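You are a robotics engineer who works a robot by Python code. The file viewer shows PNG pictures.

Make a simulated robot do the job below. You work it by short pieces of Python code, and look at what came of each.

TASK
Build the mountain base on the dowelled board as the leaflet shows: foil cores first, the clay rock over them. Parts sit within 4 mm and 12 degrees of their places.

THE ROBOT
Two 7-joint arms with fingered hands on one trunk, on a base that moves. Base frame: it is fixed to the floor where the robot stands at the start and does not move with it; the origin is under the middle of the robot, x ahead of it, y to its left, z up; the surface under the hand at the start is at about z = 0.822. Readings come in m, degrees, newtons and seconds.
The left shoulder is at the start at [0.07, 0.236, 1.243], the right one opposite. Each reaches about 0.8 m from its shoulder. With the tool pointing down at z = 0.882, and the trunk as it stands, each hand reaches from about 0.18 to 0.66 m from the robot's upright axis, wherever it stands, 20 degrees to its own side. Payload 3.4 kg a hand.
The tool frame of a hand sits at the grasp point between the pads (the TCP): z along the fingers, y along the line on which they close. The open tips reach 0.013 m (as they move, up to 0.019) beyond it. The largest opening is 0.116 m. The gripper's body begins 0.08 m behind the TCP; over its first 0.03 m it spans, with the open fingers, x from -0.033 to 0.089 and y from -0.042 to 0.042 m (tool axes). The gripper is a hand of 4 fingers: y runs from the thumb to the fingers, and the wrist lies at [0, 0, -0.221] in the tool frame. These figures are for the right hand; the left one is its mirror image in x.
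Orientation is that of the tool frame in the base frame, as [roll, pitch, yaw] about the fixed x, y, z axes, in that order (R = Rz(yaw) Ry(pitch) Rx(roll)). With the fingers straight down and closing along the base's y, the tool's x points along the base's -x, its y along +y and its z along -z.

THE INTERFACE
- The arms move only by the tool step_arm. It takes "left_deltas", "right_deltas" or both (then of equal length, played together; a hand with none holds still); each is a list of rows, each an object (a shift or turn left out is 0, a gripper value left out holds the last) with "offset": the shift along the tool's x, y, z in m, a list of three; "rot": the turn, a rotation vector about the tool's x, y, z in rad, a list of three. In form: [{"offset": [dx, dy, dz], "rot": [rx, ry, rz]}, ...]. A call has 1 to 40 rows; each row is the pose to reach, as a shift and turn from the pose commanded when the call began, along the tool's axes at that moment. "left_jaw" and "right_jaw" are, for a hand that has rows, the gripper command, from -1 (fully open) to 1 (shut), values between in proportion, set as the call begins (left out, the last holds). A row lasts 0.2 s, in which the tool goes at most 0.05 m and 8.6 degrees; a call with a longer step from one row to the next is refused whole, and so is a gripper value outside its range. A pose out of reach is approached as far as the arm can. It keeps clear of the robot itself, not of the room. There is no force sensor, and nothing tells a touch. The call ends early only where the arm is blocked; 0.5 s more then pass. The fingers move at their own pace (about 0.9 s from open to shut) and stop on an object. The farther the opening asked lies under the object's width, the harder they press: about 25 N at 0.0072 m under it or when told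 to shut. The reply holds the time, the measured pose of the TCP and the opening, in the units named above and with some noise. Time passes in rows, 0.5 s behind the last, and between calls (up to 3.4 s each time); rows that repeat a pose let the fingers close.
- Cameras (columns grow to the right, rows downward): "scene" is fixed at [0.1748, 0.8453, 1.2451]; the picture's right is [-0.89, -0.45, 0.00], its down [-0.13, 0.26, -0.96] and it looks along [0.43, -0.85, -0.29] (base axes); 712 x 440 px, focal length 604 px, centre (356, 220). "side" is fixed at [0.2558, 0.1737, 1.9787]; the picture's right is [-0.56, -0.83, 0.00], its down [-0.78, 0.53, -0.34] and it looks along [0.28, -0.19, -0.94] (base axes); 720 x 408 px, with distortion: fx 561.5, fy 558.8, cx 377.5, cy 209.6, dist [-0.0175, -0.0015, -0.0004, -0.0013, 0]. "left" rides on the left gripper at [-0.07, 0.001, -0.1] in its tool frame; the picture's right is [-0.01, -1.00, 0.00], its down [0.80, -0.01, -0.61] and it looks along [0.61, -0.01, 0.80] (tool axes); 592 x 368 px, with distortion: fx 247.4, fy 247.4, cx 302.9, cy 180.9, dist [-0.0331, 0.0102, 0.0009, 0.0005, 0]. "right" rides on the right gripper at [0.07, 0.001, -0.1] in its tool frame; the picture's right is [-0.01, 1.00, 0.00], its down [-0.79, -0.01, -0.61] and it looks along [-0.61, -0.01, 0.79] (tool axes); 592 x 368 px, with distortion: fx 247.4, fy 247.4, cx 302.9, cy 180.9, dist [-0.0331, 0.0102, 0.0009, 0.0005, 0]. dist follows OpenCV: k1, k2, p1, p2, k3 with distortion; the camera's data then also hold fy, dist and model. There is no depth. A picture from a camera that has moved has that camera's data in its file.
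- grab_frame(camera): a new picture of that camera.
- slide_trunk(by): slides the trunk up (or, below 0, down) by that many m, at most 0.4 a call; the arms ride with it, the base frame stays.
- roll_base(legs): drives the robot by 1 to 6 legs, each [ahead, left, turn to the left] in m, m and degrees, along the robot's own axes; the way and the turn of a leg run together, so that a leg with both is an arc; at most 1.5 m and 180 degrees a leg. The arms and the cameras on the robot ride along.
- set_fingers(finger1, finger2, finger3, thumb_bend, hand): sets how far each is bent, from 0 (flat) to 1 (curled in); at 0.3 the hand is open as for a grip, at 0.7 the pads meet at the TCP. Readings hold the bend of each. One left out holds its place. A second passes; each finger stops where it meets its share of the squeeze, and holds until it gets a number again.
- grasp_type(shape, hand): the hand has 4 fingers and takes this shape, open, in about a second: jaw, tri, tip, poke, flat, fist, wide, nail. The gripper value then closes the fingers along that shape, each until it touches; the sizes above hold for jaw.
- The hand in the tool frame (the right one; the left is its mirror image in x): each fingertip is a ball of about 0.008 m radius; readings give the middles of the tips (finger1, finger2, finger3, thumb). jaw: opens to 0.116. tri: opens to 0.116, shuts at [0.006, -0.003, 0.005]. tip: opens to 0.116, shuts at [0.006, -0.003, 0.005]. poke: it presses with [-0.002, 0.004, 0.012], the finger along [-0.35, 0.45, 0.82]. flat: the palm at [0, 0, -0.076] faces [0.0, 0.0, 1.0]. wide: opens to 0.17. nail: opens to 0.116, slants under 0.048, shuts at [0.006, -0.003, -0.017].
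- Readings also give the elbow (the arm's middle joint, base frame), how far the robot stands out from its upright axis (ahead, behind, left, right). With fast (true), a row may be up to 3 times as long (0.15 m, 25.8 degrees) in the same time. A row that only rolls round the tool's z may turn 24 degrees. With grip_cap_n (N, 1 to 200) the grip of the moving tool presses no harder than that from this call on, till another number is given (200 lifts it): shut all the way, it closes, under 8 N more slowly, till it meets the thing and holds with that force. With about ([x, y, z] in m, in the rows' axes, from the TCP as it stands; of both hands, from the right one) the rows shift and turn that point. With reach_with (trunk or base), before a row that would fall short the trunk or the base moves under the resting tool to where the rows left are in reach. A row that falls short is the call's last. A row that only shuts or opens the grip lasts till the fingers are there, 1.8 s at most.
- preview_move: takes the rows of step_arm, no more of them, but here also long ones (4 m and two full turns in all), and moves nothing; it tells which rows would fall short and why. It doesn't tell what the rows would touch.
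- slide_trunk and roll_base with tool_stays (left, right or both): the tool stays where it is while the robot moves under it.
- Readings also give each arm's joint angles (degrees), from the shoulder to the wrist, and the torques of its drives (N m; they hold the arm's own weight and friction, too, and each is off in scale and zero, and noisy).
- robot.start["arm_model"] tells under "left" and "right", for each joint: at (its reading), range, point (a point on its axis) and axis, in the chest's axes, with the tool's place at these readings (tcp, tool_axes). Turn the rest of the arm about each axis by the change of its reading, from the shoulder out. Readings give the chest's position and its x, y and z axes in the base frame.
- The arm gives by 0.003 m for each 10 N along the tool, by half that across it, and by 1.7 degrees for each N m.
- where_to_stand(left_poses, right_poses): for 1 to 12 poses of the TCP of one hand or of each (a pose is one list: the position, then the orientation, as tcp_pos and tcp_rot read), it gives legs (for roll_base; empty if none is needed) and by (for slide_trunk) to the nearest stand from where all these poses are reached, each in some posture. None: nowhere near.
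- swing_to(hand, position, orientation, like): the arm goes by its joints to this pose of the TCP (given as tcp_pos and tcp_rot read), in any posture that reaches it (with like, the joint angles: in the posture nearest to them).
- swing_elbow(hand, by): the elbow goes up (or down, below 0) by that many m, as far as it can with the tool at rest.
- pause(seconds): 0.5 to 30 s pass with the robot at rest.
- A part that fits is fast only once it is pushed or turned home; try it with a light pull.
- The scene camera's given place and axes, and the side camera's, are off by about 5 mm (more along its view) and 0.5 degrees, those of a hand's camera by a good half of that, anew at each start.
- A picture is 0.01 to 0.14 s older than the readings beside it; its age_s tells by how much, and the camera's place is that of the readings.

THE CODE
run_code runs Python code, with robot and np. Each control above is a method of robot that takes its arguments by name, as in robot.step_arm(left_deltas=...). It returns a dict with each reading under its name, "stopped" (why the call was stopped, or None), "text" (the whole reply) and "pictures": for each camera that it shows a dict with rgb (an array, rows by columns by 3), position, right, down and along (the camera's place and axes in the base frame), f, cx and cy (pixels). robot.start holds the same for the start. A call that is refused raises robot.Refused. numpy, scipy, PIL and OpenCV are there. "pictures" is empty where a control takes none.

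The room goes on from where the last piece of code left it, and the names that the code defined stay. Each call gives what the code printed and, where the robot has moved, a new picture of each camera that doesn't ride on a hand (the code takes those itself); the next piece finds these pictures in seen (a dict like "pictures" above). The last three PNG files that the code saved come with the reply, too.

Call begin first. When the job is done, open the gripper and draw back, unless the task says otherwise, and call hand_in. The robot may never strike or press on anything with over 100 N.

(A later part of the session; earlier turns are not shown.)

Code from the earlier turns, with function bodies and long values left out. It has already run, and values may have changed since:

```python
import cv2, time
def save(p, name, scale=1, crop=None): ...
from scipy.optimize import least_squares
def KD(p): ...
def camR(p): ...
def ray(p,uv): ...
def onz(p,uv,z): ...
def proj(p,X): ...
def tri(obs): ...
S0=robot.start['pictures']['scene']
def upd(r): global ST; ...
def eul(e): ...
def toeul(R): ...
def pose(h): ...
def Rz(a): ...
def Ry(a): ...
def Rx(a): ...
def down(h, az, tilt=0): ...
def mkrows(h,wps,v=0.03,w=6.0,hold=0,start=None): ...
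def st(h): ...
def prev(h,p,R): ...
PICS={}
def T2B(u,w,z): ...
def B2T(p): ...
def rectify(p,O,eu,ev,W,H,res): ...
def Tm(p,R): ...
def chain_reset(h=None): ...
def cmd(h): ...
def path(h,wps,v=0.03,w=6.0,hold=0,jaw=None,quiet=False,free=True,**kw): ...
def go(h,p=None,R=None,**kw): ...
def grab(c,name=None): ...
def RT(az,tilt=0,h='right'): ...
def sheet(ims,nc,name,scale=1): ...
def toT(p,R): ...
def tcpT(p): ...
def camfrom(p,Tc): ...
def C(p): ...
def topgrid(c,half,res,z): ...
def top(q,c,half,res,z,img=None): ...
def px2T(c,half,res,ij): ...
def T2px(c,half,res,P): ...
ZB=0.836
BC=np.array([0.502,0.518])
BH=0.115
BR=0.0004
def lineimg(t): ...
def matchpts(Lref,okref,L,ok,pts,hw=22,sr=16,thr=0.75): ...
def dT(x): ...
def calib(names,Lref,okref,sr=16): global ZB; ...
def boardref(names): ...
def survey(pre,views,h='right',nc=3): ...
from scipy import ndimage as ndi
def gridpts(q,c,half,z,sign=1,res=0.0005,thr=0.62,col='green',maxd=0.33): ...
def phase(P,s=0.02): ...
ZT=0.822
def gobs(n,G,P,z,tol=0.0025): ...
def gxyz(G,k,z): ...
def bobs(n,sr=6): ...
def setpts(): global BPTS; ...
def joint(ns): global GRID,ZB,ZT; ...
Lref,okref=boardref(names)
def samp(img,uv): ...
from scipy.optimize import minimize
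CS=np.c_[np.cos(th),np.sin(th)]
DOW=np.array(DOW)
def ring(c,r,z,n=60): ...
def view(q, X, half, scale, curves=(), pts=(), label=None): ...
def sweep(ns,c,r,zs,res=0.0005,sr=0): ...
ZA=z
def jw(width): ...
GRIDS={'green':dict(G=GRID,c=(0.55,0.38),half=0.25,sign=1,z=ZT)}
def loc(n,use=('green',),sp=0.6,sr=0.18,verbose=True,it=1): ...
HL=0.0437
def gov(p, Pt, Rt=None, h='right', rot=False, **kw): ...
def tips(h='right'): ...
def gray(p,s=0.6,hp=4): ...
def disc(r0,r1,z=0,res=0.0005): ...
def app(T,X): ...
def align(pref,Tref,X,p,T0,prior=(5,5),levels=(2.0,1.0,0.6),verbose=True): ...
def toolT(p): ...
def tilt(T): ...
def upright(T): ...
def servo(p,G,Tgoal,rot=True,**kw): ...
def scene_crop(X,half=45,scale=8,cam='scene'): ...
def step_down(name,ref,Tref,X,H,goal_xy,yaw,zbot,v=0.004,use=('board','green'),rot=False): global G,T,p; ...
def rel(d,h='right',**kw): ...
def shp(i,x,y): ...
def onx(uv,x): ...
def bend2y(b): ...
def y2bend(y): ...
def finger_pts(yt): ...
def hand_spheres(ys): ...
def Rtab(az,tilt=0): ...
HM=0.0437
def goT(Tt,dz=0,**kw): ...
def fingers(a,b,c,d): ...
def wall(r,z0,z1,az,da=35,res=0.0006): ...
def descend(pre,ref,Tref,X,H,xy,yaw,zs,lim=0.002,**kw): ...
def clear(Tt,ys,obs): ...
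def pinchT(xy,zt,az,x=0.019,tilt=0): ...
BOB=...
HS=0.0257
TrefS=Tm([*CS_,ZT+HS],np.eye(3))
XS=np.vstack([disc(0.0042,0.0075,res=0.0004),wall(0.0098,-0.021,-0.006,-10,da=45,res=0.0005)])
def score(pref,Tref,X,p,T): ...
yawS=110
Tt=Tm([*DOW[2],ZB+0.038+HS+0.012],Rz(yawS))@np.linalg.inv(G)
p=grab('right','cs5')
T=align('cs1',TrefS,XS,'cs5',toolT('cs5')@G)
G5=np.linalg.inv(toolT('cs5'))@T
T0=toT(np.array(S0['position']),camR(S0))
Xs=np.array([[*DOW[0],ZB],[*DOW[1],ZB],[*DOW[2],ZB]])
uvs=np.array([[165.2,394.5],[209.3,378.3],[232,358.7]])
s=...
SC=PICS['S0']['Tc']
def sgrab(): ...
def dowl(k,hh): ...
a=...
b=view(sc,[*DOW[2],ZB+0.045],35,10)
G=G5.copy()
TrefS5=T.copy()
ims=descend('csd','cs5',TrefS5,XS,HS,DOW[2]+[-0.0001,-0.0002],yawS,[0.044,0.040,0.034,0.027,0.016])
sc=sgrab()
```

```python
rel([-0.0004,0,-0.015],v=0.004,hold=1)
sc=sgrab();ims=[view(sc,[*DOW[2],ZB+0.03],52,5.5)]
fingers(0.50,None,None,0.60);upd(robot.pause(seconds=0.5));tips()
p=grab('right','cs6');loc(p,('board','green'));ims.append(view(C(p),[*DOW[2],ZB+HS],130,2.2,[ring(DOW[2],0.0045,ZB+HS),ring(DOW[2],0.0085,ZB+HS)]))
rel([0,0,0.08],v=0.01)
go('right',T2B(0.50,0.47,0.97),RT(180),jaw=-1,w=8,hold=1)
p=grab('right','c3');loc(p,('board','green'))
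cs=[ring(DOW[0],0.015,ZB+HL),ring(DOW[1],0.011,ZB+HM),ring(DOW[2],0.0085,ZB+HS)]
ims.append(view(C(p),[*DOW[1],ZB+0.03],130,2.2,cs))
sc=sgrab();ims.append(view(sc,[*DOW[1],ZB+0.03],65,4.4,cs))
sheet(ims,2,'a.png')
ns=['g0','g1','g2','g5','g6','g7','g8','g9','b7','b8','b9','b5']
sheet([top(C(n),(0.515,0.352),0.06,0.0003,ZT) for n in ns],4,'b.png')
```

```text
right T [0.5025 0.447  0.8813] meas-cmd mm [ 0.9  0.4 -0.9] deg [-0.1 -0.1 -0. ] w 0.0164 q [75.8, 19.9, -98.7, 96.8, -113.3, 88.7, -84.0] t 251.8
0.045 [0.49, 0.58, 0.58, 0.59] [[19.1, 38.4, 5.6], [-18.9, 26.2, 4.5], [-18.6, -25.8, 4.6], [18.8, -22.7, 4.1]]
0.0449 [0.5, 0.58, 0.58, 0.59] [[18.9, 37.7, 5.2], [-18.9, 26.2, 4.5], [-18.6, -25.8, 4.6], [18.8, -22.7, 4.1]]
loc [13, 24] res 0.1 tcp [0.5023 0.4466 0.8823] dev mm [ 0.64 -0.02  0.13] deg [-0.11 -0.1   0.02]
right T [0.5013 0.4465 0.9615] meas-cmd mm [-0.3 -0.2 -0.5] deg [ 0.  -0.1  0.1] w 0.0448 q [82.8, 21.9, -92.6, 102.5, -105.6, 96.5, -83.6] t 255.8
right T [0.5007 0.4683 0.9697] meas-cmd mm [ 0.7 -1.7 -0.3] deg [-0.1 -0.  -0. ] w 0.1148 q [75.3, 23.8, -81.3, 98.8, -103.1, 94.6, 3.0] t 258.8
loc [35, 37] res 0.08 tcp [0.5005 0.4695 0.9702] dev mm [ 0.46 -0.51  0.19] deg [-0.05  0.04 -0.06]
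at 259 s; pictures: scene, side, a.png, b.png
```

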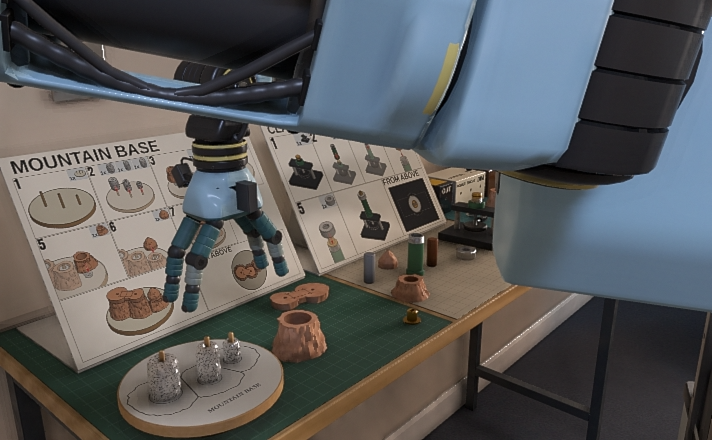

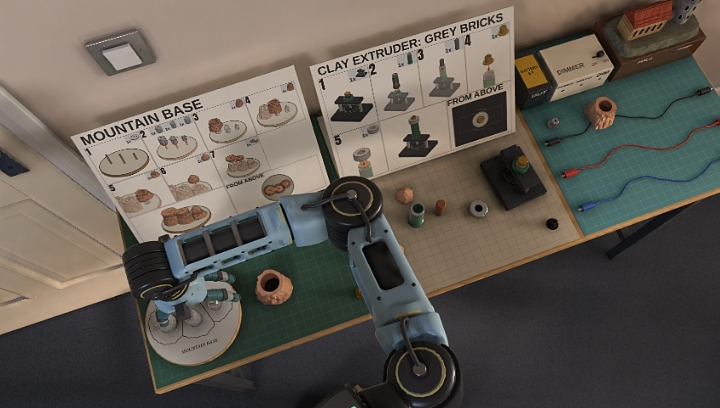

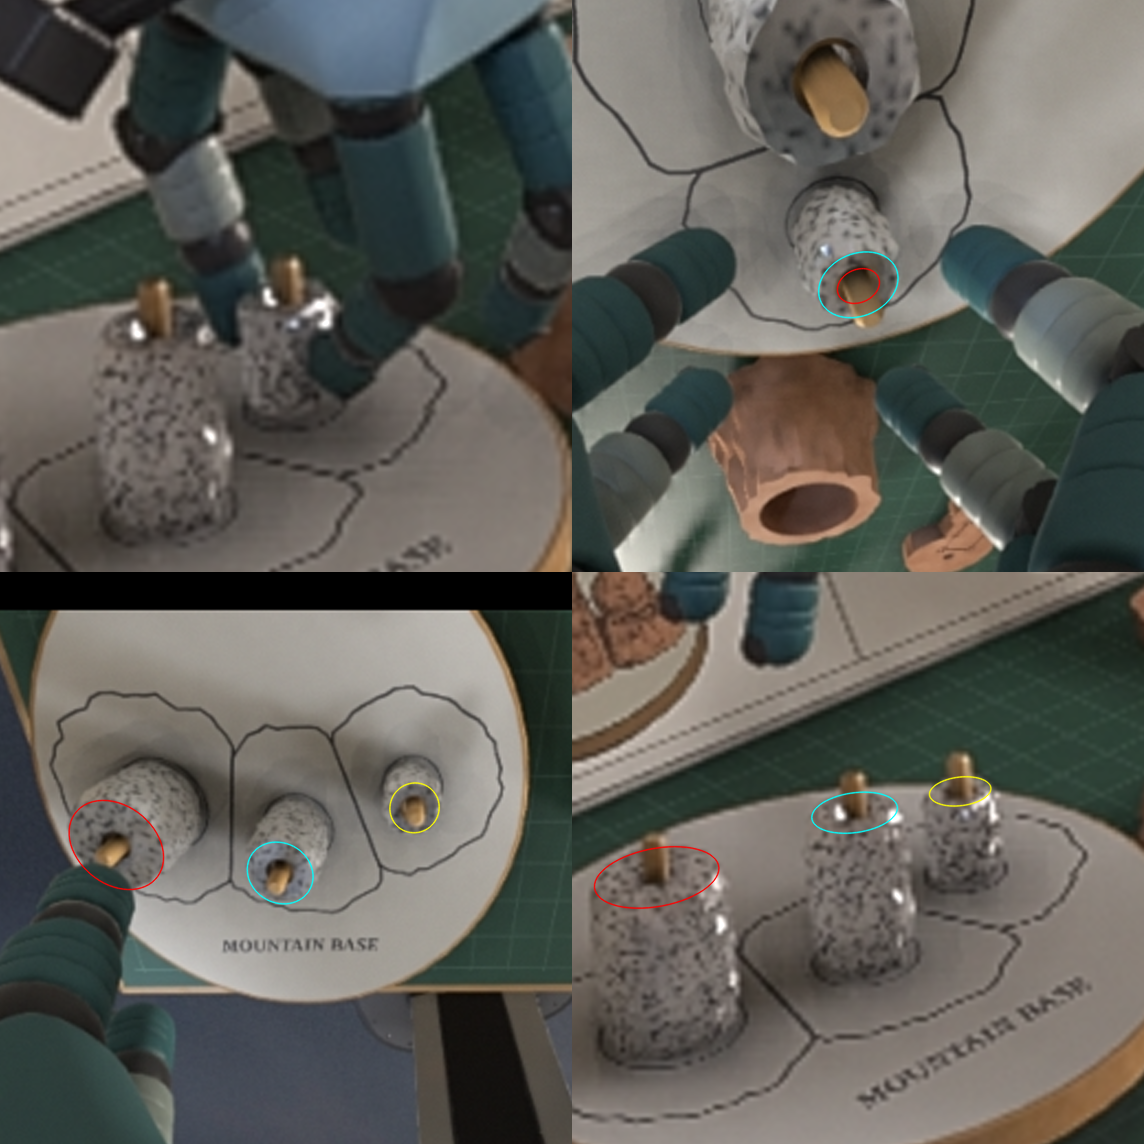

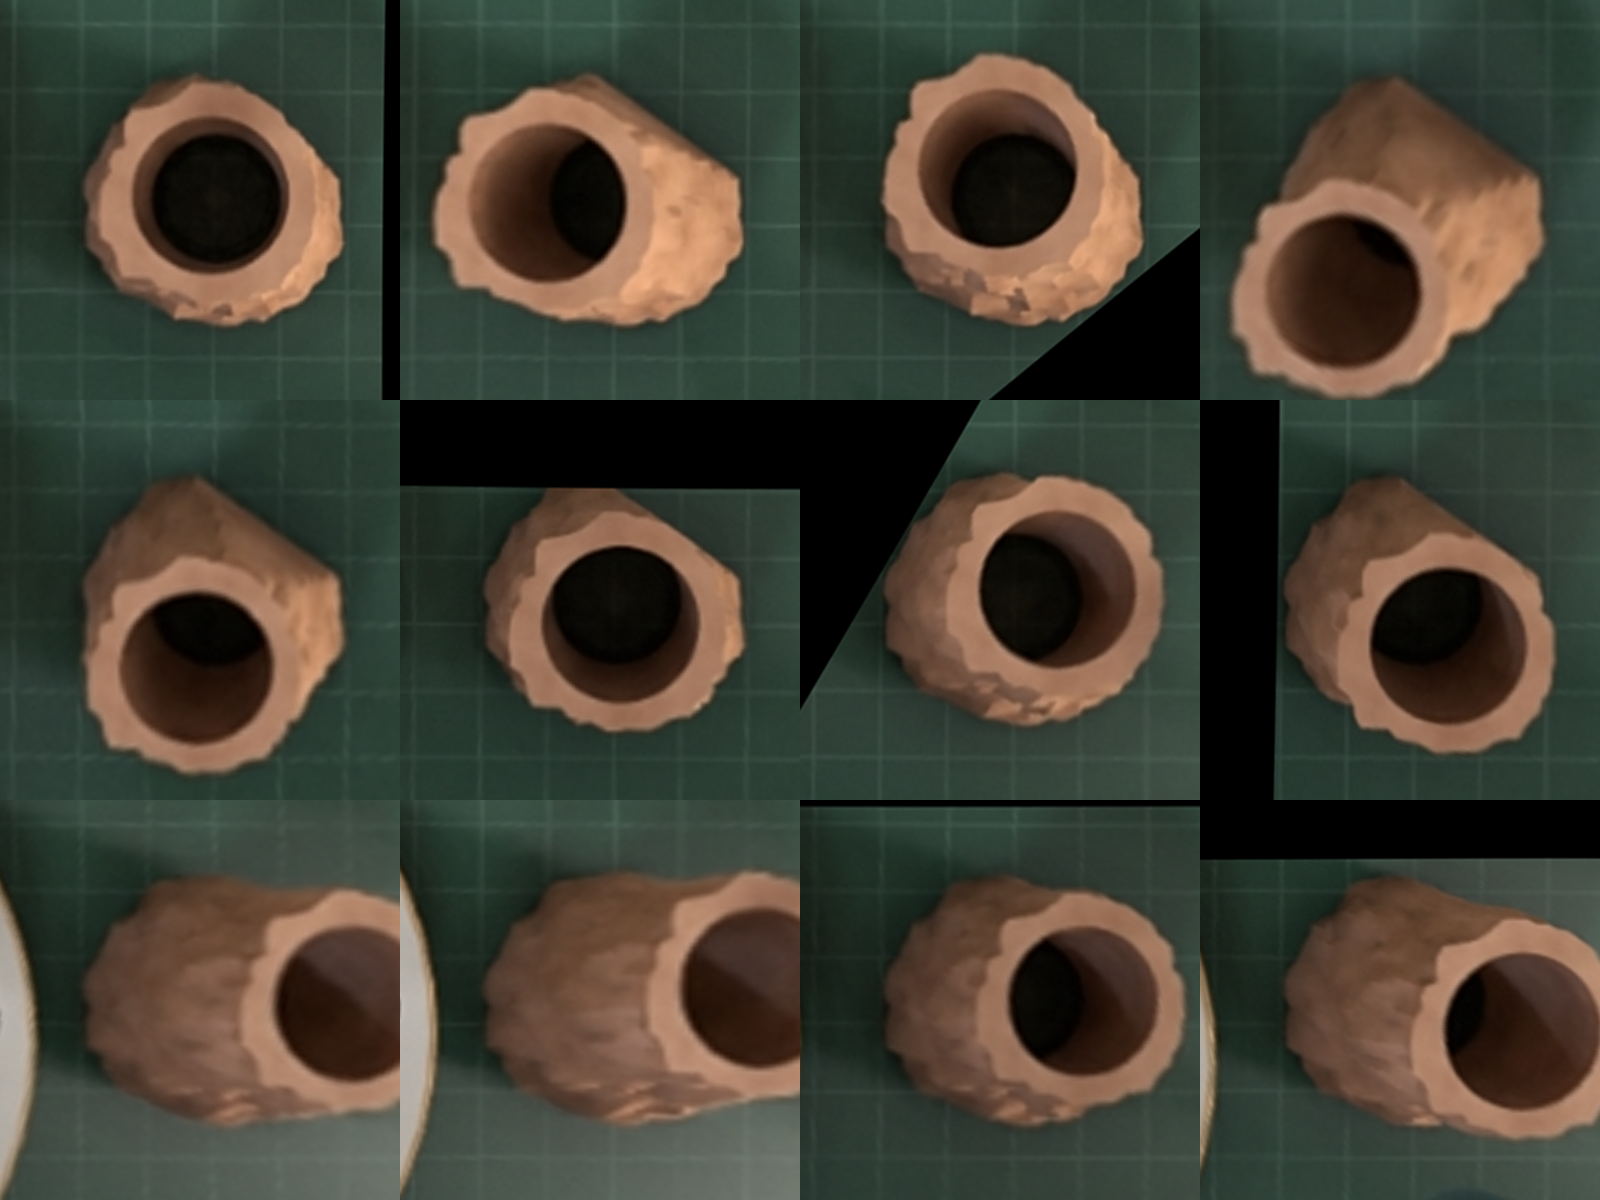

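```python
ANG=np.radians(np.arange(360));DIRS=np.c_[np.cos(ANG),np.sin(ANG)]
def outline(k,rmin):
    rs=np.arange(rmin,0.048,0.0001);P=DOW[k]+rs[None,:,None]*DIRS[:,None,:]
    V=samp(Lref,T2px(BC,BH,BR,P));out=[]
    for v in V:
        i=np.argmax(v>0.55*min(v.max(),0.33));j=i+np.argmax(v[i:i+25]);out.append(rs[j])
    return ndi.median_filter(np.array(out),3,mode='wrap')
OUT=[outline(0,0.021),outline(1,0.017),outline(2,0.015)]
def clayness(img):
    f=img.astype(np.float32);return (f[...,0]-f[...,1])/(f[...,0]+f[...,1]+10)
def hull(ns,c,z,thr,half=0.055,res=0.00025,zmax=None):
    M=[]
    for n in ns:
        q=C(n);cl=np.pad(clayness(q['rgb']),0)
        X=topgrid(c,half,res,z);uv=proj(q,X.reshape(-1,3)).reshape(X.shape[:2]+(2,))
        v=samp(cl,uv);H,W=cl.shape
        out=(uv[...,0]<1)|(uv[...,0]>W-2)|(uv[...,1]<1)|(uv[...,1]>H-2)
        m=(v>thr)|out|(samp(FM,uv)>0.5)
        m=ndi.binary_fill_holes(m|(np.hypot(*(X[...,:2]-c).transpose(2,0,1))<0.017));M.append(m)
    return np.array(M).all(0)
def polar(m,c,half=0.055,res=0.00025,r0=0.015):
    rs=np.arange(r0,0.052,0.0001);V=samp(m.astype(np.float32),T2px(c,half,res,c+rs[None,:,None]*DIRS[:,None,:]))
    return rs[np.argmax(V<0.5,1)]
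# mask of the open fingers in the right camera
FM=np.zeros((368,592),np.uint8)
for poly in ([(145,115),(175,110),(190,125),(186,172),(208,180),(210,250),(235,300),(380,300),(405,250),(407,178),(430,172),(427,120),(450,110),(472,120),(500,155),(527,175),(522,300),(560,368),(75,368),(113,300),(103,180),(120,145)],):
    cv2.fillPoly(FM,[np.array(poly)],1)
def fitbore(ns,c,z,r,fitz=True):
    # bright top face outside, dark bore inside
    def f(x):
        s=0
        for n in ns:
            q=C(n);g=np.log(cv2.GaussianBlur(q['rgb'].astype(np.float32).mean(2),(0,0),0.6)+10)
            a=lambda rr:samp(g,proj(q,np.c_[c+x[:2]*1e-3+rr*CS,np.full(len(CS),z+x[2]*1e-3)]))
            s+=np.minimum(a(r+x[3]*1e-3+0.0006)-a(r+x[3]*1e-3-0.0006),0.5).mean()
        return -s
    x=minimize(f,np.zeros(4),method='Nelder-Mead',options=dict(initial_simplex=np.vstack([np.zeros(4),np.eye(4)]),xatol=0.01)).x
    print('bore',c+x[:2]*1e-3,'h',z+x[2]*1e-3-ZT,'r',r+x[3]*1e-3);return c+x[:2]*1e-3,z+x[2]*1e-3,r+x[3]*1e-3
nsA=['g0','g1','g2','g5','g6','g7','g8','g9','b7','b8','b9','b5']
RA,ZA,rA=fitbore(nsA[:8],np.array([0.5155,0.347]),ZA,0.019)
def match(prof,out):
    e=[np.std(np.roll(prof,k)-out) for k in range(360)];k=int(np.argmin(e))
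    a,b,c=e[k-1]**2,e[k]**2,e[(k+1)%360]**2;d=(a-c)/2/(a+c-2*b)
    print('turn',k+d,'rms mm',e[k]*1e3,'mean gap mm',(out-np.roll(prof,k)).mean()*1e3);return k+d
def plot(curves,half=0.05,res=0.00014,pts=()):
    n=int(2*half/res);im=np.full((n,n,3),255,np.uint8);cols=[(0,0,0),(255,0,0),(0,150,0),(0,0,255),(200,0,200),(0,180,180),(200,150,0)]
    for i,cu in enumerate(curves): cv2.polylines(im,[np.int32(T2px((0,0),half,res,cu)*16)],True,cols[i%7],1,cv2.LINE_AA,4)
    for P in pts: cv2.circle(im,tuple(np.int32(T2px((0,0),half,res,np.array(P)))),int(0.008/res),(90,90,90),1,cv2.LINE_AA)
    return im
PA={h:polar(hull(nsA,RA,ZT+h,0.0),RA) for h in (0.0005,0.012,0.024,0.032,0.04,0.0455)}
yawA=match(PA[0.0005],OUT[0])
rot2=lambda a:Rz(a)[:2,:2]
save(plot([OUT[0][:,None]*DIRS]+[(PA[h][:,None]*DIRS)@rot2(yawA).T for h in PA]),'a.png')
```

```text
bore [0.5155 0.347 ] h 0.04603984307254061 r 0.018989238617802114
turn 294.10395364689845 rms mm 0.4798127689108261 mean gap mm 0.3263888888889249
at 259 s; pictures: a.png
```

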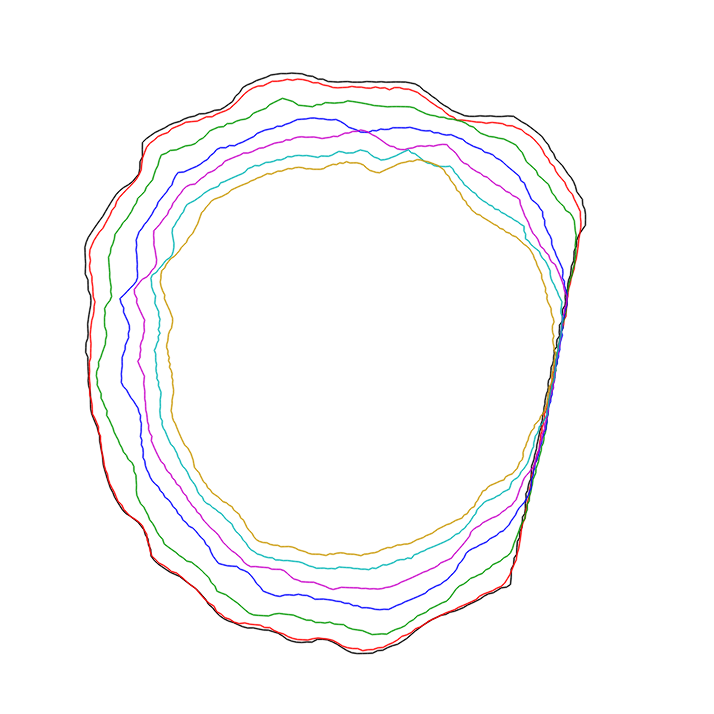

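```python
def cloud(ns,c,hs,thr=0.0,r0=0.015):
    return np.vstack([np.c_[polar(hull(ns,c,ZT+h,thr),c,r0=r0)[:,None]*DIRS,np.full(360,h)] for h in hs])
CA=cloud(nsA,RA,np.arange(0.0015,0.046,0.002))
def contacts(Cl,az,off,h):
    R=Rtab(az);Q=(Cl-np.array([0,0,h]))@R-np.array([*off,0]);out=[]
    for x,sg in [(0.019,1),(-0.019,1),(-0.019,-1),(0.019,-1)]:
        d2=0.008**2-(Q[:,0]-x)**2-Q[:,2]**2;m=d2>0
        if not m.any(): out.append((0,1,0,0));continue
        y=sg*Q[m,1]+np.sqrt(d2[m]);i=np.argmax(y)
        n=(np.array([x,sg*y[i],0])-Q[m][i])/0.008;out.append((y[i],*n))
    return np.array(out)
def plan(Cl,azs,h):
    L=[]
    for az in azs:
        s=minimize(lambda o:np.std(contacts(Cl,az,o*1e-3,h)[:,0])*1e3+0.02*o@o,[0,0],method='Nelder-Mead',options=dict(initial_simplex=np.array([[0,0],[2,0],[0,2.]])))
        c=contacts(Cl,az,s.x*1e-3,h)
        print(az,'off',np.round(s.x,1),'y',np.round(c[:,0]*1e3,1),'nx',np.round(c[:,1],2),'nz',np.round(c[:,3],2));L.append((az,s.x*1e-3))
    return dict(L)
PLA=plan(CA,range(135,181,5),0.032)
```

```text
135 off [0.7 0.4] y [35.6 34.4 35.4 34.6] nx [ 0.5  -0.55 -0.48  0.75] nz [-0.31 -0.31 -0.31 -0.31]
140 off [0.7 0.1] y [35.4 35.1 35.6 35. ] nx [ 0.64 -0.52 -0.18  0.5 ] nz [-0.31 -0.31 -0.31 -0.31]
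145 off [-0.2  0. ] y [35.3 35.1 35.4 34.9] nx [ 0.51 -0.62 -0.42  0.2 ] nz [-0.31 -0.31 -0.31 -0.31]
150 off [-1.   0.1] y [35.2 35.3 35.2 35.3] nx [ 0.43 -0.56 -0.45  0.38] nz [-0.31 -0.31 -0.31 -0.31]
155 off [-1.3 -0.2] y [35.4 35.7 35.3 35.7] nx [ 0.64 -0.66 -0.32  0.63] nz [-0.31 -0.06 -0.31 -0.06]
160 off [-2.  -0.5] y [35.3 35.8 35.2 35.9] nx [ 0.67 -0.43 -0.44  0.27] nz [-0.06 -0.06 -0.31 -0.31]
165 off [-2.7 -0.8] y [34.8 35.  34.7 35.2] nx [ 0.69 -0.29 -0.17  0.15] nz [-0.06 -0.06 -0.31 -0.31]
170 off [-3.6 -0.5] y [35.  34.7 35.1 34.7] nx [ 0.21 -0.66 -0.59  0.67] nz [-0.31 -0.31 -0.31 -0.06]
175 off [-2.6 -0.7] y [35.1 35.2 35.1 35.1] nx [ 0.38 -0.38 -0.5   0.63] nz [-0.31 -0.31 -0.31 -0.06]
180 off [-2.3 -0.8] y [34.8 35.5 34.8 35.4] nx [ 0.62 -0.47 -0.48  0.51] nz [-0.06 -0.31 -0.31 -0.31]
at 259 s; pictures: none, as the robot has not moved
```

```python
HA=ZA-ZT
def gripT(c,az,off,h):
    R=Rtab(az);return Tm(np.array([*c,ZT+h])+R@np.array([*off,-0.005]),R)
Tg=gripT(RA,150,PLA[150],0.032)
BOB['coreS']=(*DOW[2],0.011,ZB+0.038);print(clear(Tg,[0.047]*4,dict(BOB,board=(*BC,0.096,ZB))))
goT(Tg,0.10,jaw=jw(0.078),w=8)
goT(Tg,0.03,v=0.012,hold=1)
p=grab('right','ra0');loc(p,('green',))
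gov(p,Tg[:3,3],Tg[:3,:3],rot=True,v=0.006,hold=2)
p=grab('right','ra1');loc(p,('green',));print(Tg[:3,3]);tips()
def model(prof,H,rb):
    f=lambda h,z:np.vstack([np.c_[prof[h][:,None]*DIRS,np.full(360,z)]])
    hs=sorted(prof);return [f(hs[-1],0),f(hs[0],-H),ring((0,0),rb,0)]
MA=model(PA,HA,rA);TrefA=Tm([*RA,ZA],np.eye(3))
save(view(C(p),TrefA[:3,3],150,3.4,[app(TrefA,m) for m in MA]),'a.png')
```

```text
{'coreL': 124, 'dL': 139, 'coreM': 79, 'dM': 89, 'coreS': 33, 'board': 17, 'leaflet': 113}
right T [0.5142 0.3475 0.9594] meas-cmd mm [-0.3  0.1 -0.4] deg [-0.1  0.1 -0.2] w 0.0782 q [69.9, 49.0, -77.9, 116.5, -103.3, 92.8, 25.5] t 260.4
right T [0.515  0.3468 0.8908] meas-cmd mm [ 0.5 -0.5  1. ] deg [-0.2  0.  -0.2] w 0.0781 q [63.5, 47.3, -82.7, 111.9, -111.3, 85.4, 24.0] t 262.3
loc [80] res 0.05 tcp [0.5152 0.3467 0.8903] dev mm [ 0.63 -0.68  0.45] deg [-0.22  0.04 -0.18]
right T [0.514  0.3464 0.8599] meas-cmd mm [ 0.  -1.4  0.5] deg [0.1 0.2 0.1] w 0.0781 q [60.6, 46.5, -84.4, 109.1, -114.3, 81.4, 22.6] t 264.0
loc [56] res 0.06 tcp [0.5144 0.3476 0.8597] dev mm [ 0.49 -0.3   0.3 ] deg [0.18 0.19 0.14]
[0.5145 0.3474 0.8598]
0.0781 [0.43, 0.43, 0.43, 0.43] [[18.5, 47.0, 5.0], [-19.0, 47.7, 4.9], [-19.4, -47.4, 4.7], [19.4, -47.1, 4.8]]
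at 264 s; pictures: scene, side, a.png
```

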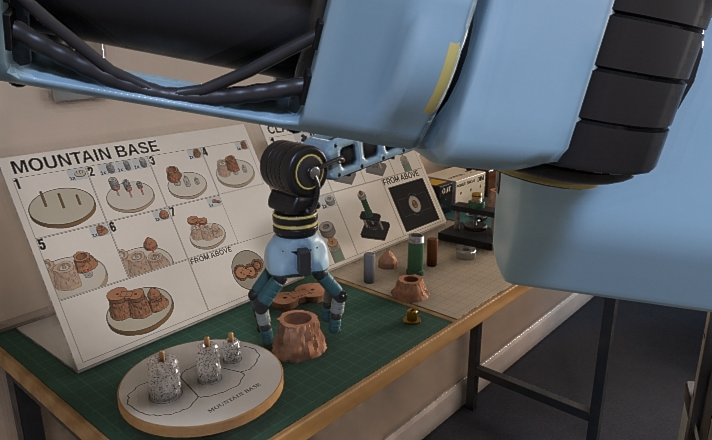

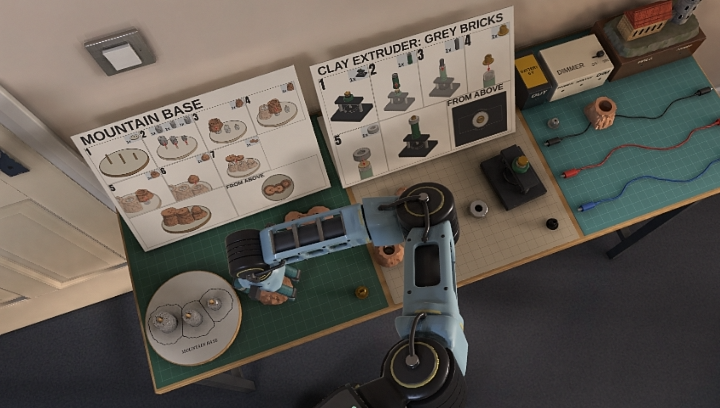

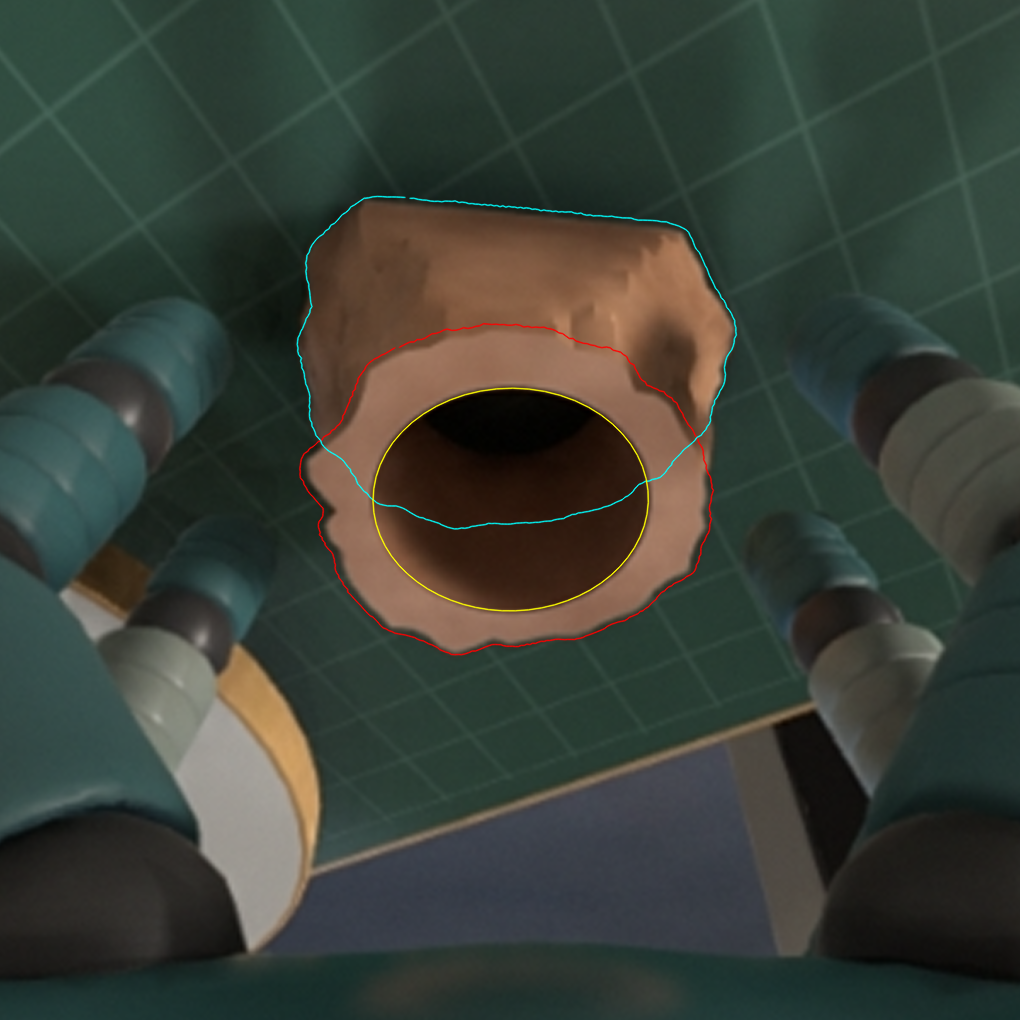

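```python
def chan(p,kind):
    f=p['rgb'].astype(np.float32)
    g=f[...,0]-f[...,1] if kind=='c' else f.mean(2)
    return cv2.GaussianBlur(g,(0,0),0.7)
def edge_search(q,T,X,N,kind,rng):
    # X points, N outward (to the darker / less red side) unit directions in the part frame
    img=chan(q,kind);uv=proj(q,app(T,X)).reshape(-1,2)
    tg=np.cross(N,[0,0,1.]);t=proj(q,app(T,X+tg*0.0005)).reshape(-1,2)-uv;n=np.c_[t[:,1],-t[:,0]];n/=np.linalg.norm(n,axis=1,keepdims=True)
    n*=np.sign(((proj(q,app(T,X+N*0.0005)).reshape(-1,2)-uv)*n).sum(1))[:,None]
    s=np.arange(-rng-1,rng+1.01,0.25);V=samp(img,uv[:,None]+s[None,:,None]*n[:,None])
    D=V[:,:-8]-V[:,8:];ss=s[4:-4];i=np.argmax(D,1);st=D[np.arange(len(D)),i];ok=(i>0)&(i<len(ss)-1)
    off=np.array([ (np.maximum(d[max(0,k-5):k+6]-0.6*d[k],0)@ss[max(0,k-5):k+6])/(np.maximum(d[max(0,k-5):k+6]-0.6*d[k],0).sum()+1e-9) for d,k in zip(D,i)])
    return uv+off[:,None]*n,n,st*ok
def normals(P):
    t=ndi.gaussian_filter1d(P[:,:2],1.5,axis=0,order=1,mode='wrap');n=np.c_[t[:,1],-t[:,0]];n/=np.linalg.norm(n,axis=1,keepdims=True)
    return np.c_[n,np.zeros(len(n))]
def make_edges(pref,Tref,M,rb,far=70,near=50,rng=4):
    q=C(pref);cam=app(np.linalg.inv(Tref),q['position']);a0=np.arctan2(cam[1],cam[0]);da=np.abs(np.angle(np.exp(1j*(ANG-a0))))
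    E=[]
    bore=np.c_[rb*DIRS,np.zeros(360)]
    for P,N,m,kind in [(bore,-normals(bore),np.arange(360)%3==0,'g'),(M[0],normals(M[0]),da>np.radians(180-far),'c'),(M[1],normals(M[1]),da<np.radians(near),'c')]:
        X=P[m];uv,n,st=edge_search(q,Tref,X,N[m],kind,rng);ok=st>5
        Y=np.array([onz(q,u,(Tref[2,3]+x[2])) for u,x in zip(uv[ok],X[ok])])
        E.append((app(np.linalg.inv(Tref),Y),N[m][ok],kind))
    print([len(e[0]) for e in E]);return E
def track(E,p,T0,rngs=(8,4,2.5),prior=(4,3),verbose=True):
    q=C(p);T=T0.copy();x=np.zeros(6)
    for rng in rngs:
        O=[]
        for X,N,kind in E:
            uv,n,st=edge_search(q,T,X,N,kind,rng);ok=st>4;O.append((X[ok],uv[ok],n[ok]))
        X=np.vstack([o[0] for o in O]);uv=np.vstack([o[1] for o in O]);n=np.vstack([o[2] for o in O])
        f=lambda x:np.r_[((proj(q,app(T0@dT(x),X))-uv)*n).sum(1)/(0.12*rng),x[:3]/prior[0],x[3:]/prior[1]]
        r=least_squares(f,x,loss='cauchy');x=r.x;T=T0@dT(x)
    if verbose: print('track',[len(o[0]) for o in O],'x',np.round(x,2),'med px',np.round(np.median(np.abs(r.fun[:-6]))*0.12*rng,2),'sd',np.round(np.sqrt(np.diag(np.linalg.inv(r.jac.T@r.jac))),2))
    return T
def showE(p,T,E,half=130,scale=3,extra=()):
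    q=C(p);c=app(T,[0,0,-0.012]);im=view(q,c,half,scale,extra);c2=proj(q,c)
    for X,N,k in E:
        for u in (proj(q,app(T,X[::2]))-c2)*scale+im.shape[0]/2: cv2.circle(im,(int(round(u[0])),int(round(u[1]))),1,(0,255,0),-1)
    return im
EA=make_edges('ra1',TrefA,MA,rA)
go('right',jaw=jw(0.060),hold=2,quiet=True)
go('right',jaw=1,hold=6,grip_cap_n=15,free=False);tips()
p=grab('right','ra2');loc(p,('green',))
T=track(EA,p,TrefA);print(T[:3,3],tilt(T),upright(T));G=np.linalg.inv(toolT(p))@T
ims=[showE(p,T,EA)]
rel([0,0,0.015],v=0.004,hold=1);tips()
p=grab('right','ra3');loc(p,('green',))
T=track(EA,p,toolT(p)@G);print(T[:3,3],tilt(T),upright(T));G=np.linalg.inv(toolT(p))@T
ims.append(showE(p,T,EA));sheet(ims,2,'a.png')
```

```text
[116, 140, 100]
right T [0.5141 0.3464 0.8598] meas-cmd mm [ 0.2 -1.4  0.4] deg [0.1 0.2 0.1] w 0.0464 q [60.6, 46.4, -84.4, 109.1, -114.3, 81.4, 22.7] t 267.4
0.0464 [0.55, 0.54, 0.55, 0.54] [[19.1, 30.1, 3.7], [-19.0, 30.6, 3.7], [-19.6, -29.4, 3.8], [18.7, -29.6, 3.8]]
loc [58] res 0.05 tcp [0.5145 0.3475 0.8596] dev mm [ 0.6  -0.28  0.11] deg [0.18 0.16 0.12]
track [116, 140, 100] x [-0.54 -0.61  0.02  0.   -0.    0.22] med px 0.08 sd [0.03 0.03 0.04 0.08 0.06 0.09]
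[0.5149 0.3464 0.8688] [-0.0031 -0.0025] 0.2154389213446517
right T [0.5154 0.3472 0.8749] meas-cmd mm [ 1.5 -0.5  0.5] deg [0.1 0.2 0.1] w 0.0464 q [61.8, 47.1, -83.4, 110.7, -112.9, 83.1, 23.0] t 268.6
0.0464 [0.55, 0.54, 0.55, 0.54] [[19.1, 30.1, 3.7], [-19.0, 30.6, 3.7], [-19.6, -29.4, 3.8], [18.7, -29.6, 3.8]]
loc [60] res 0.04 tcp [0.5145 0.3477 0.8746] dev mm [ 0.59 -0.05  0.15] deg [0.21 0.12 0.14]
track [116, 140, 100] x [ 0.08 -0.09  0.09  0.05 -0.04  0.06] med px 0.11 sd [0.03 0.03 0.04 0.08 0.06 0.1 ]
[0.515  0.3465 0.884 ] [-0.0868 -0.086 ] 0.27038252119080547
at 269 s; pictures: scene, side, a.png
```

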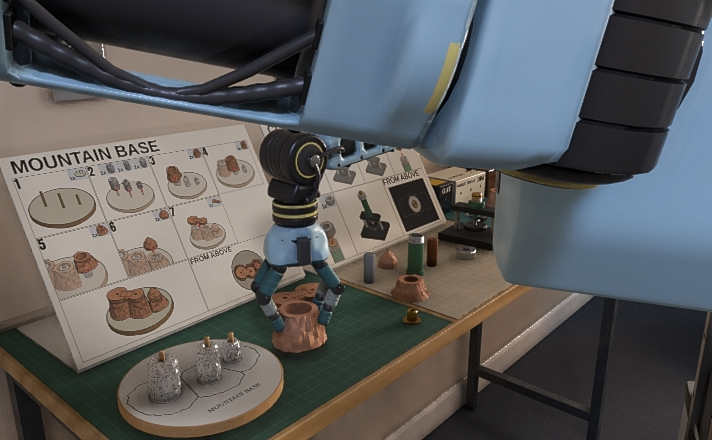

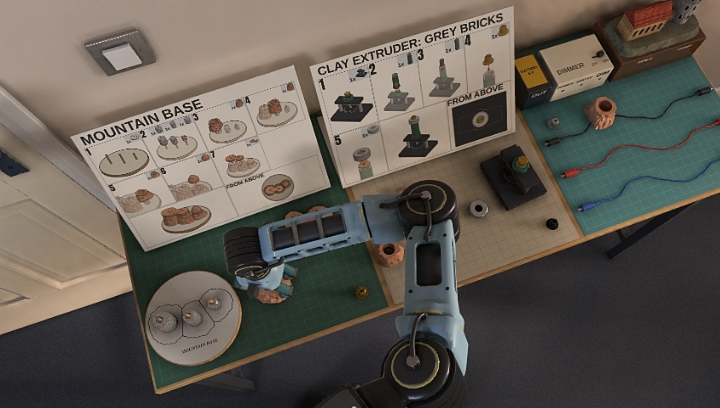

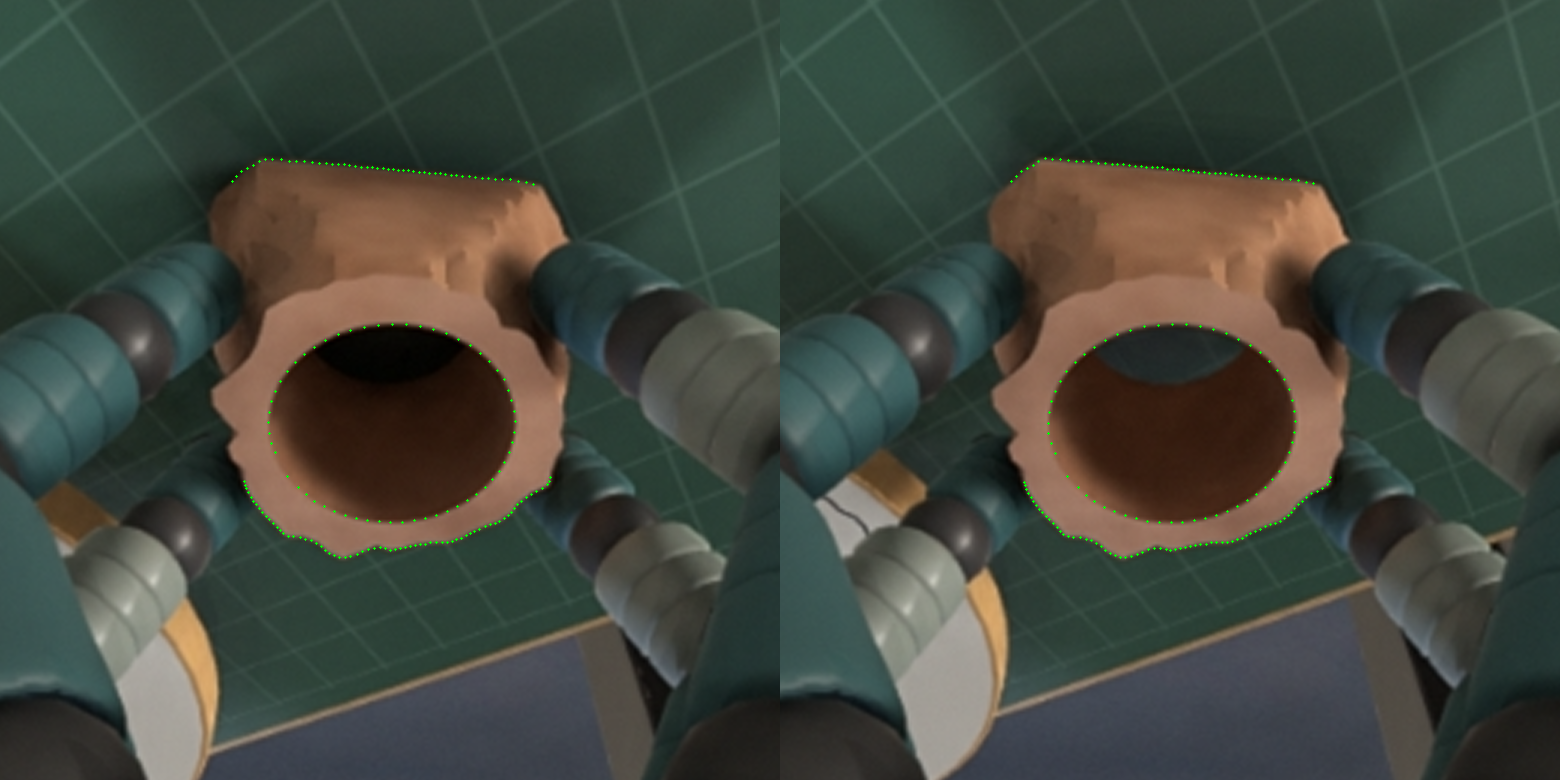

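```python
def linefit(P):
    P=P[:,:2];c=P.mean(0);u,s,vt=np.linalg.svd(P-c);n=vt[1]*np.sign(vt[1]@c);return np.degrees(np.arctan2(n[1],n[0])),c@n,np.std((P-c)@n)
def arc(prof,a0,a1): i=np.arange(a0,a1)%360;return prof[i,None]*DIRS[i]
print('printed L',linefit(arc(OUT[0],225,290)));print('printed M to L',linefit(arc(OUT[1],55,115)),'M to S',linefit(arc(OUT[1],-105,-35)),'printed S',linefit(arc(OUT[2],75,145)))
Xf=EA[2][0];a=np.degrees(np.arctan2(Xf[:,1],Xf[:,0]));m=(a>-66)&(a<-6);print('rock flat',linefit(Xf[m]),yawA-360)
yawA2=linefit(arc(OUT[0],225,290))[0]-linefit(Xf[m])[0];print(yawA2)
yA=(yawA-360+yawA2)/2
rel([0,0,0.10],v=0.012)
Tt=Tm([*DOW[0],ZB+HA+0.062],Rz(yA))@np.linalg.inv(G)
goT(Tt,0.02,v=0.015,w=5)
goT(Tt,0.0,v=0.008,hold=1)
p=grab('right','ra4');loc(p,('board','green'))
T=track(EA,p,toolT(p)@G);G=np.linalg.inv(toolT(p))@T
print(tilt(T),upright(T),(app(T,[0,0,-HA])-[*DOW[0],ZB])*1e3)
sc=sgrab();sheet([showE(p,T,EA,170,2.2),view(sc,[*DOW[0],ZB+0.06],68,5.5,[app(T,MA[1])])],2,'a.png')
```

```text
printed L (np.float64(-101.0401062185547), np.float64(0.027051897095532088), np.float64(8.394426475394288e-05))
printed M to L (np.float64(79.00591192897869), np.float64(0.026396984077755176), np.float64(8.160844164265625e-05)) M to S (np.float64(-71.00399356330757), np.float64(0.025595972671031125), np.float64(7.262872681650359e-05)) printed S (np.float64(108.984226380164), np.float64(0.022559311024726653), np.float64(6.518533633237586e-05))
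rock flat (np.float64(-35.54273924103341), np.float64(0.02651530723793733), np.float64(5.454553643162657e-05)) -65.89604635310155
-65.4973669775213
right T [0.5135 0.3476 0.9758] meas-cmd mm [-0.6 -0.2  1.3] deg [0.1 0.1 0.1] w 0.0458 q [70.3, 49.0, -75.7, 117.3, -101.8, 94.6, 25.3] t 271.0
right T [0.5094 0.5629 0.9765] meas-cmd mm [1.3 0.9 0.7] deg [0.1 0.1 0.1] w 0.0457 q [73.8, 3.4, -75.8, 74.6, -109.5, 97.3, 92.9] t 274.5
right T [0.5071 0.5626 0.954 ] meas-cmd mm [-0.8  0.5 -1.6] deg [0.1 0.1 0.1] w 0.0457 q [72.0, 3.4, -77.3, 73.9, -110.8, 95.0, 92.5] t 275.9
loc [11, 22] res 0.05 tcp [0.5081 0.563  0.9551] dev mm [ 0.27  0.93 -0.53] deg [0.1  0.1  0.11]
track [84, 140, 100] x [-0.15  0.12 -0.66  0.12 -0.09  0.13] med px 0.1 sd [0.05 0.03 0.04 0.08 0.08 0.09]
[-0.0417 -0.0631] -65.43511033536186 [ 0.3097  1.137  60.7676]
at 276 s; pictures: scene, side, a.png
```

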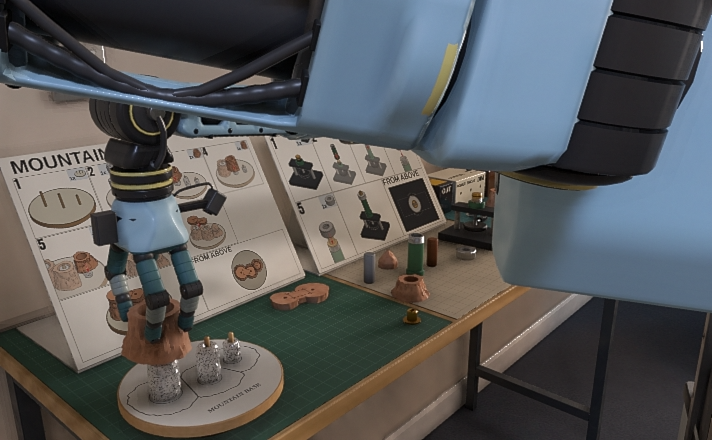

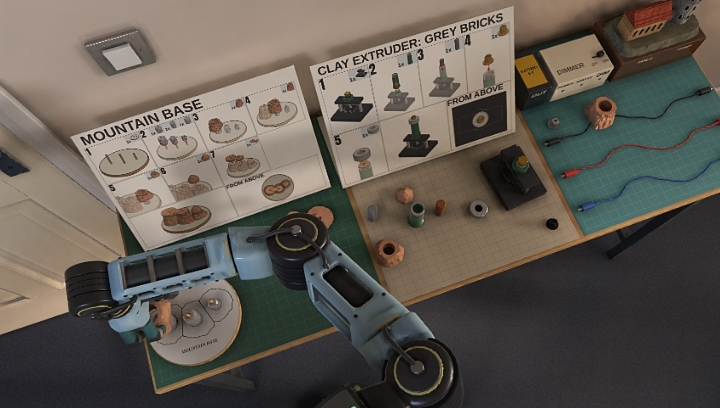

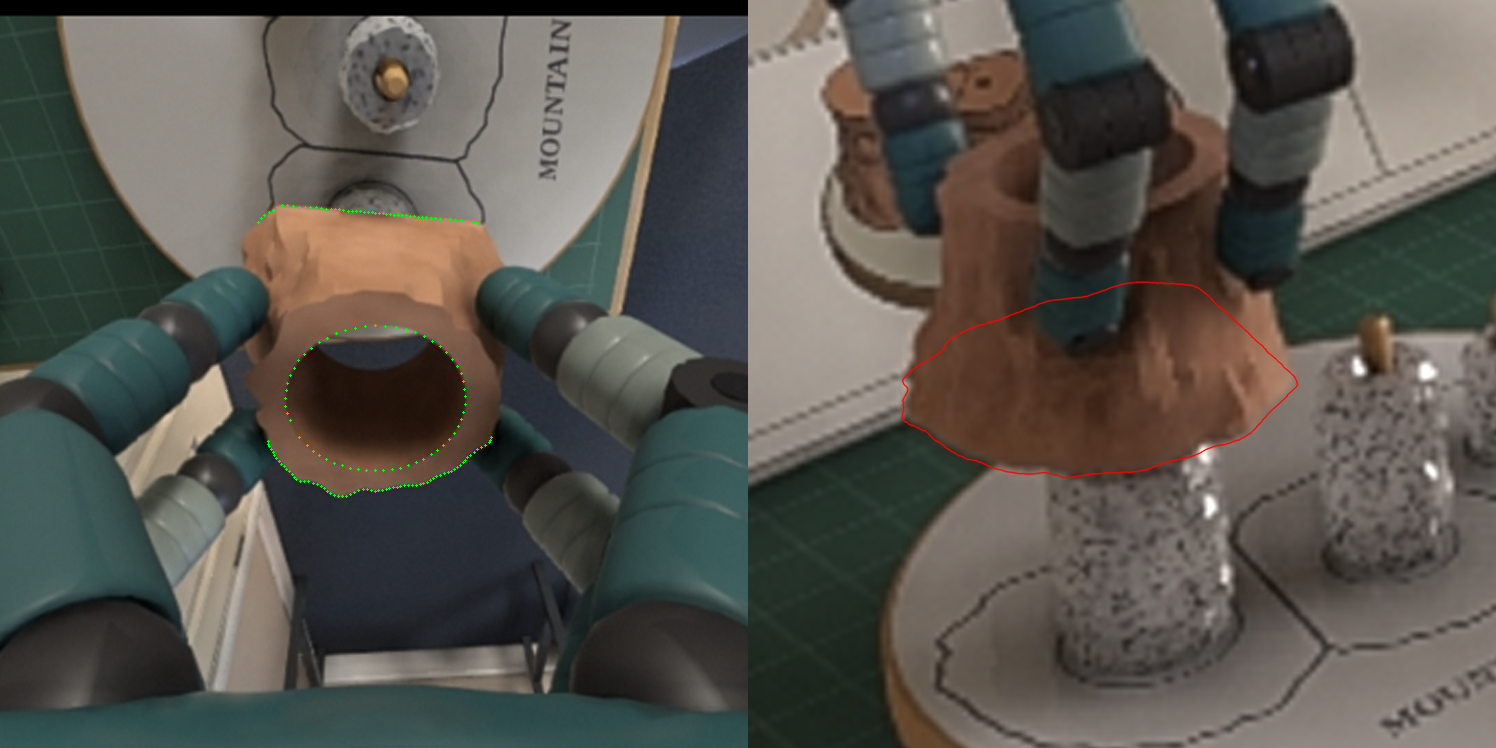

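```python
def rock_down(pre,E,H,xy,yaw,zs,lim=0.0018,v=0.004,rot=True,use=('board','green')):
    global p,T,G
    ims=[]
    for i,zb in enumerate(zs):
        Tt=Tm([*xy,ZB+zb+H],Rz(yaw))@np.linalg.inv(G)
        gov(p,Tt[:3,3],Tt[:3,:3],rot=True,v=v,hold=1,quiet=True)
        p=grab('right',f'{pre}{i}');loc(p,use)
        T=track(E,p,toolT(p)@G,rngs=(5,3,2.5),verbose=False);G1=np.linalg.inv(toolT(p))@T
        sl=(G1[:3,3]-G[:3,3]);G=G1
        print('  zb',zb,'slip mm',np.round(sl*1e3,1),'tilt',np.round(tilt(T),1),'yaw',round(upright(T),1),'bottom mm',np.round((app(T,[0,0,-H])-[*xy,ZB])*1e3,1))
        ims.append(showE(p,T,E,160,1.8))
        if np.linalg.norm(sl)>lim or np.abs(tilt(T)).max()>2.5: print('slip!');break
    return ims
xyA=DOW[0]+0.0007*np.array([np.cos(np.radians(79)),np.sin(np.radians(79))])
ims=rock_down('rad',EA,HA,xyA,-65.55,[0.048,0.040,0.030,0.016,0.005])
sc=sgrab();ims.append(view(sc,[*DOW[0],ZB+0.03],64,4.5))
sheet(ims,3,'a.png')
```

```text
loc [9, 21] res 0.05 tcp [0.5084 0.5619 0.9426] dev mm [ 0.58  0.2  -0.19] deg [0.16 0.   0.22]
  zb 0.048 slip mm [-0.  -0.1  0.1] tilt [ 0.2 -0.2] yaw -65.3 bottom mm [ 0.3 -0.5 48.2]
loc [9, 20] res 0.04 tcp [0.5083 0.5624 0.9346] dev mm [0.87 0.06 0.02] deg [-0.07 -0.07 -0.  ]
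  zb 0.04 slip mm [-0.  0. -0.] tilt [-0.1  0.3] yaw -65.8 bottom mm [ 0.4 -0.3 40.3]
loc [9, 19] res 0.07 tcp [0.5083 0.5627 0.9248] dev mm [1.14 0.27 0.38] deg [-0.29 -0.14 -0.17]
  zb 0.03 slip mm [-0.1  0.   0.1] tilt [-0.2  0.2] yaw -65.7 bottom mm [ 0.5  0.2 30.4]
loc [7, 18] res 0.06 tcp [0.5071 0.5627 0.9103] dev mm [0.34 0.54 0.16] deg [-0.25 -0.02 -0.28]
  zb 0.016 slip mm [0. 0. 0.] tilt [ 0.2 -0.1] yaw -65.7 bottom mm [-0.9  0.3 15.8]
loc [7, 18] res 0.06 tcp [0.5086 0.5623 0.8988] dev mm [ 0.99  0.33 -0.5 ] deg [ 0.04 -0.13  0.06]
  zb 0.005 slip mm [ 0. -0.  0.] tilt [-0.1 -0.4] yaw -65.1 bottom mm [0.7 0.  4.3]
at 282 s; pictures: scene, side, a.png
```

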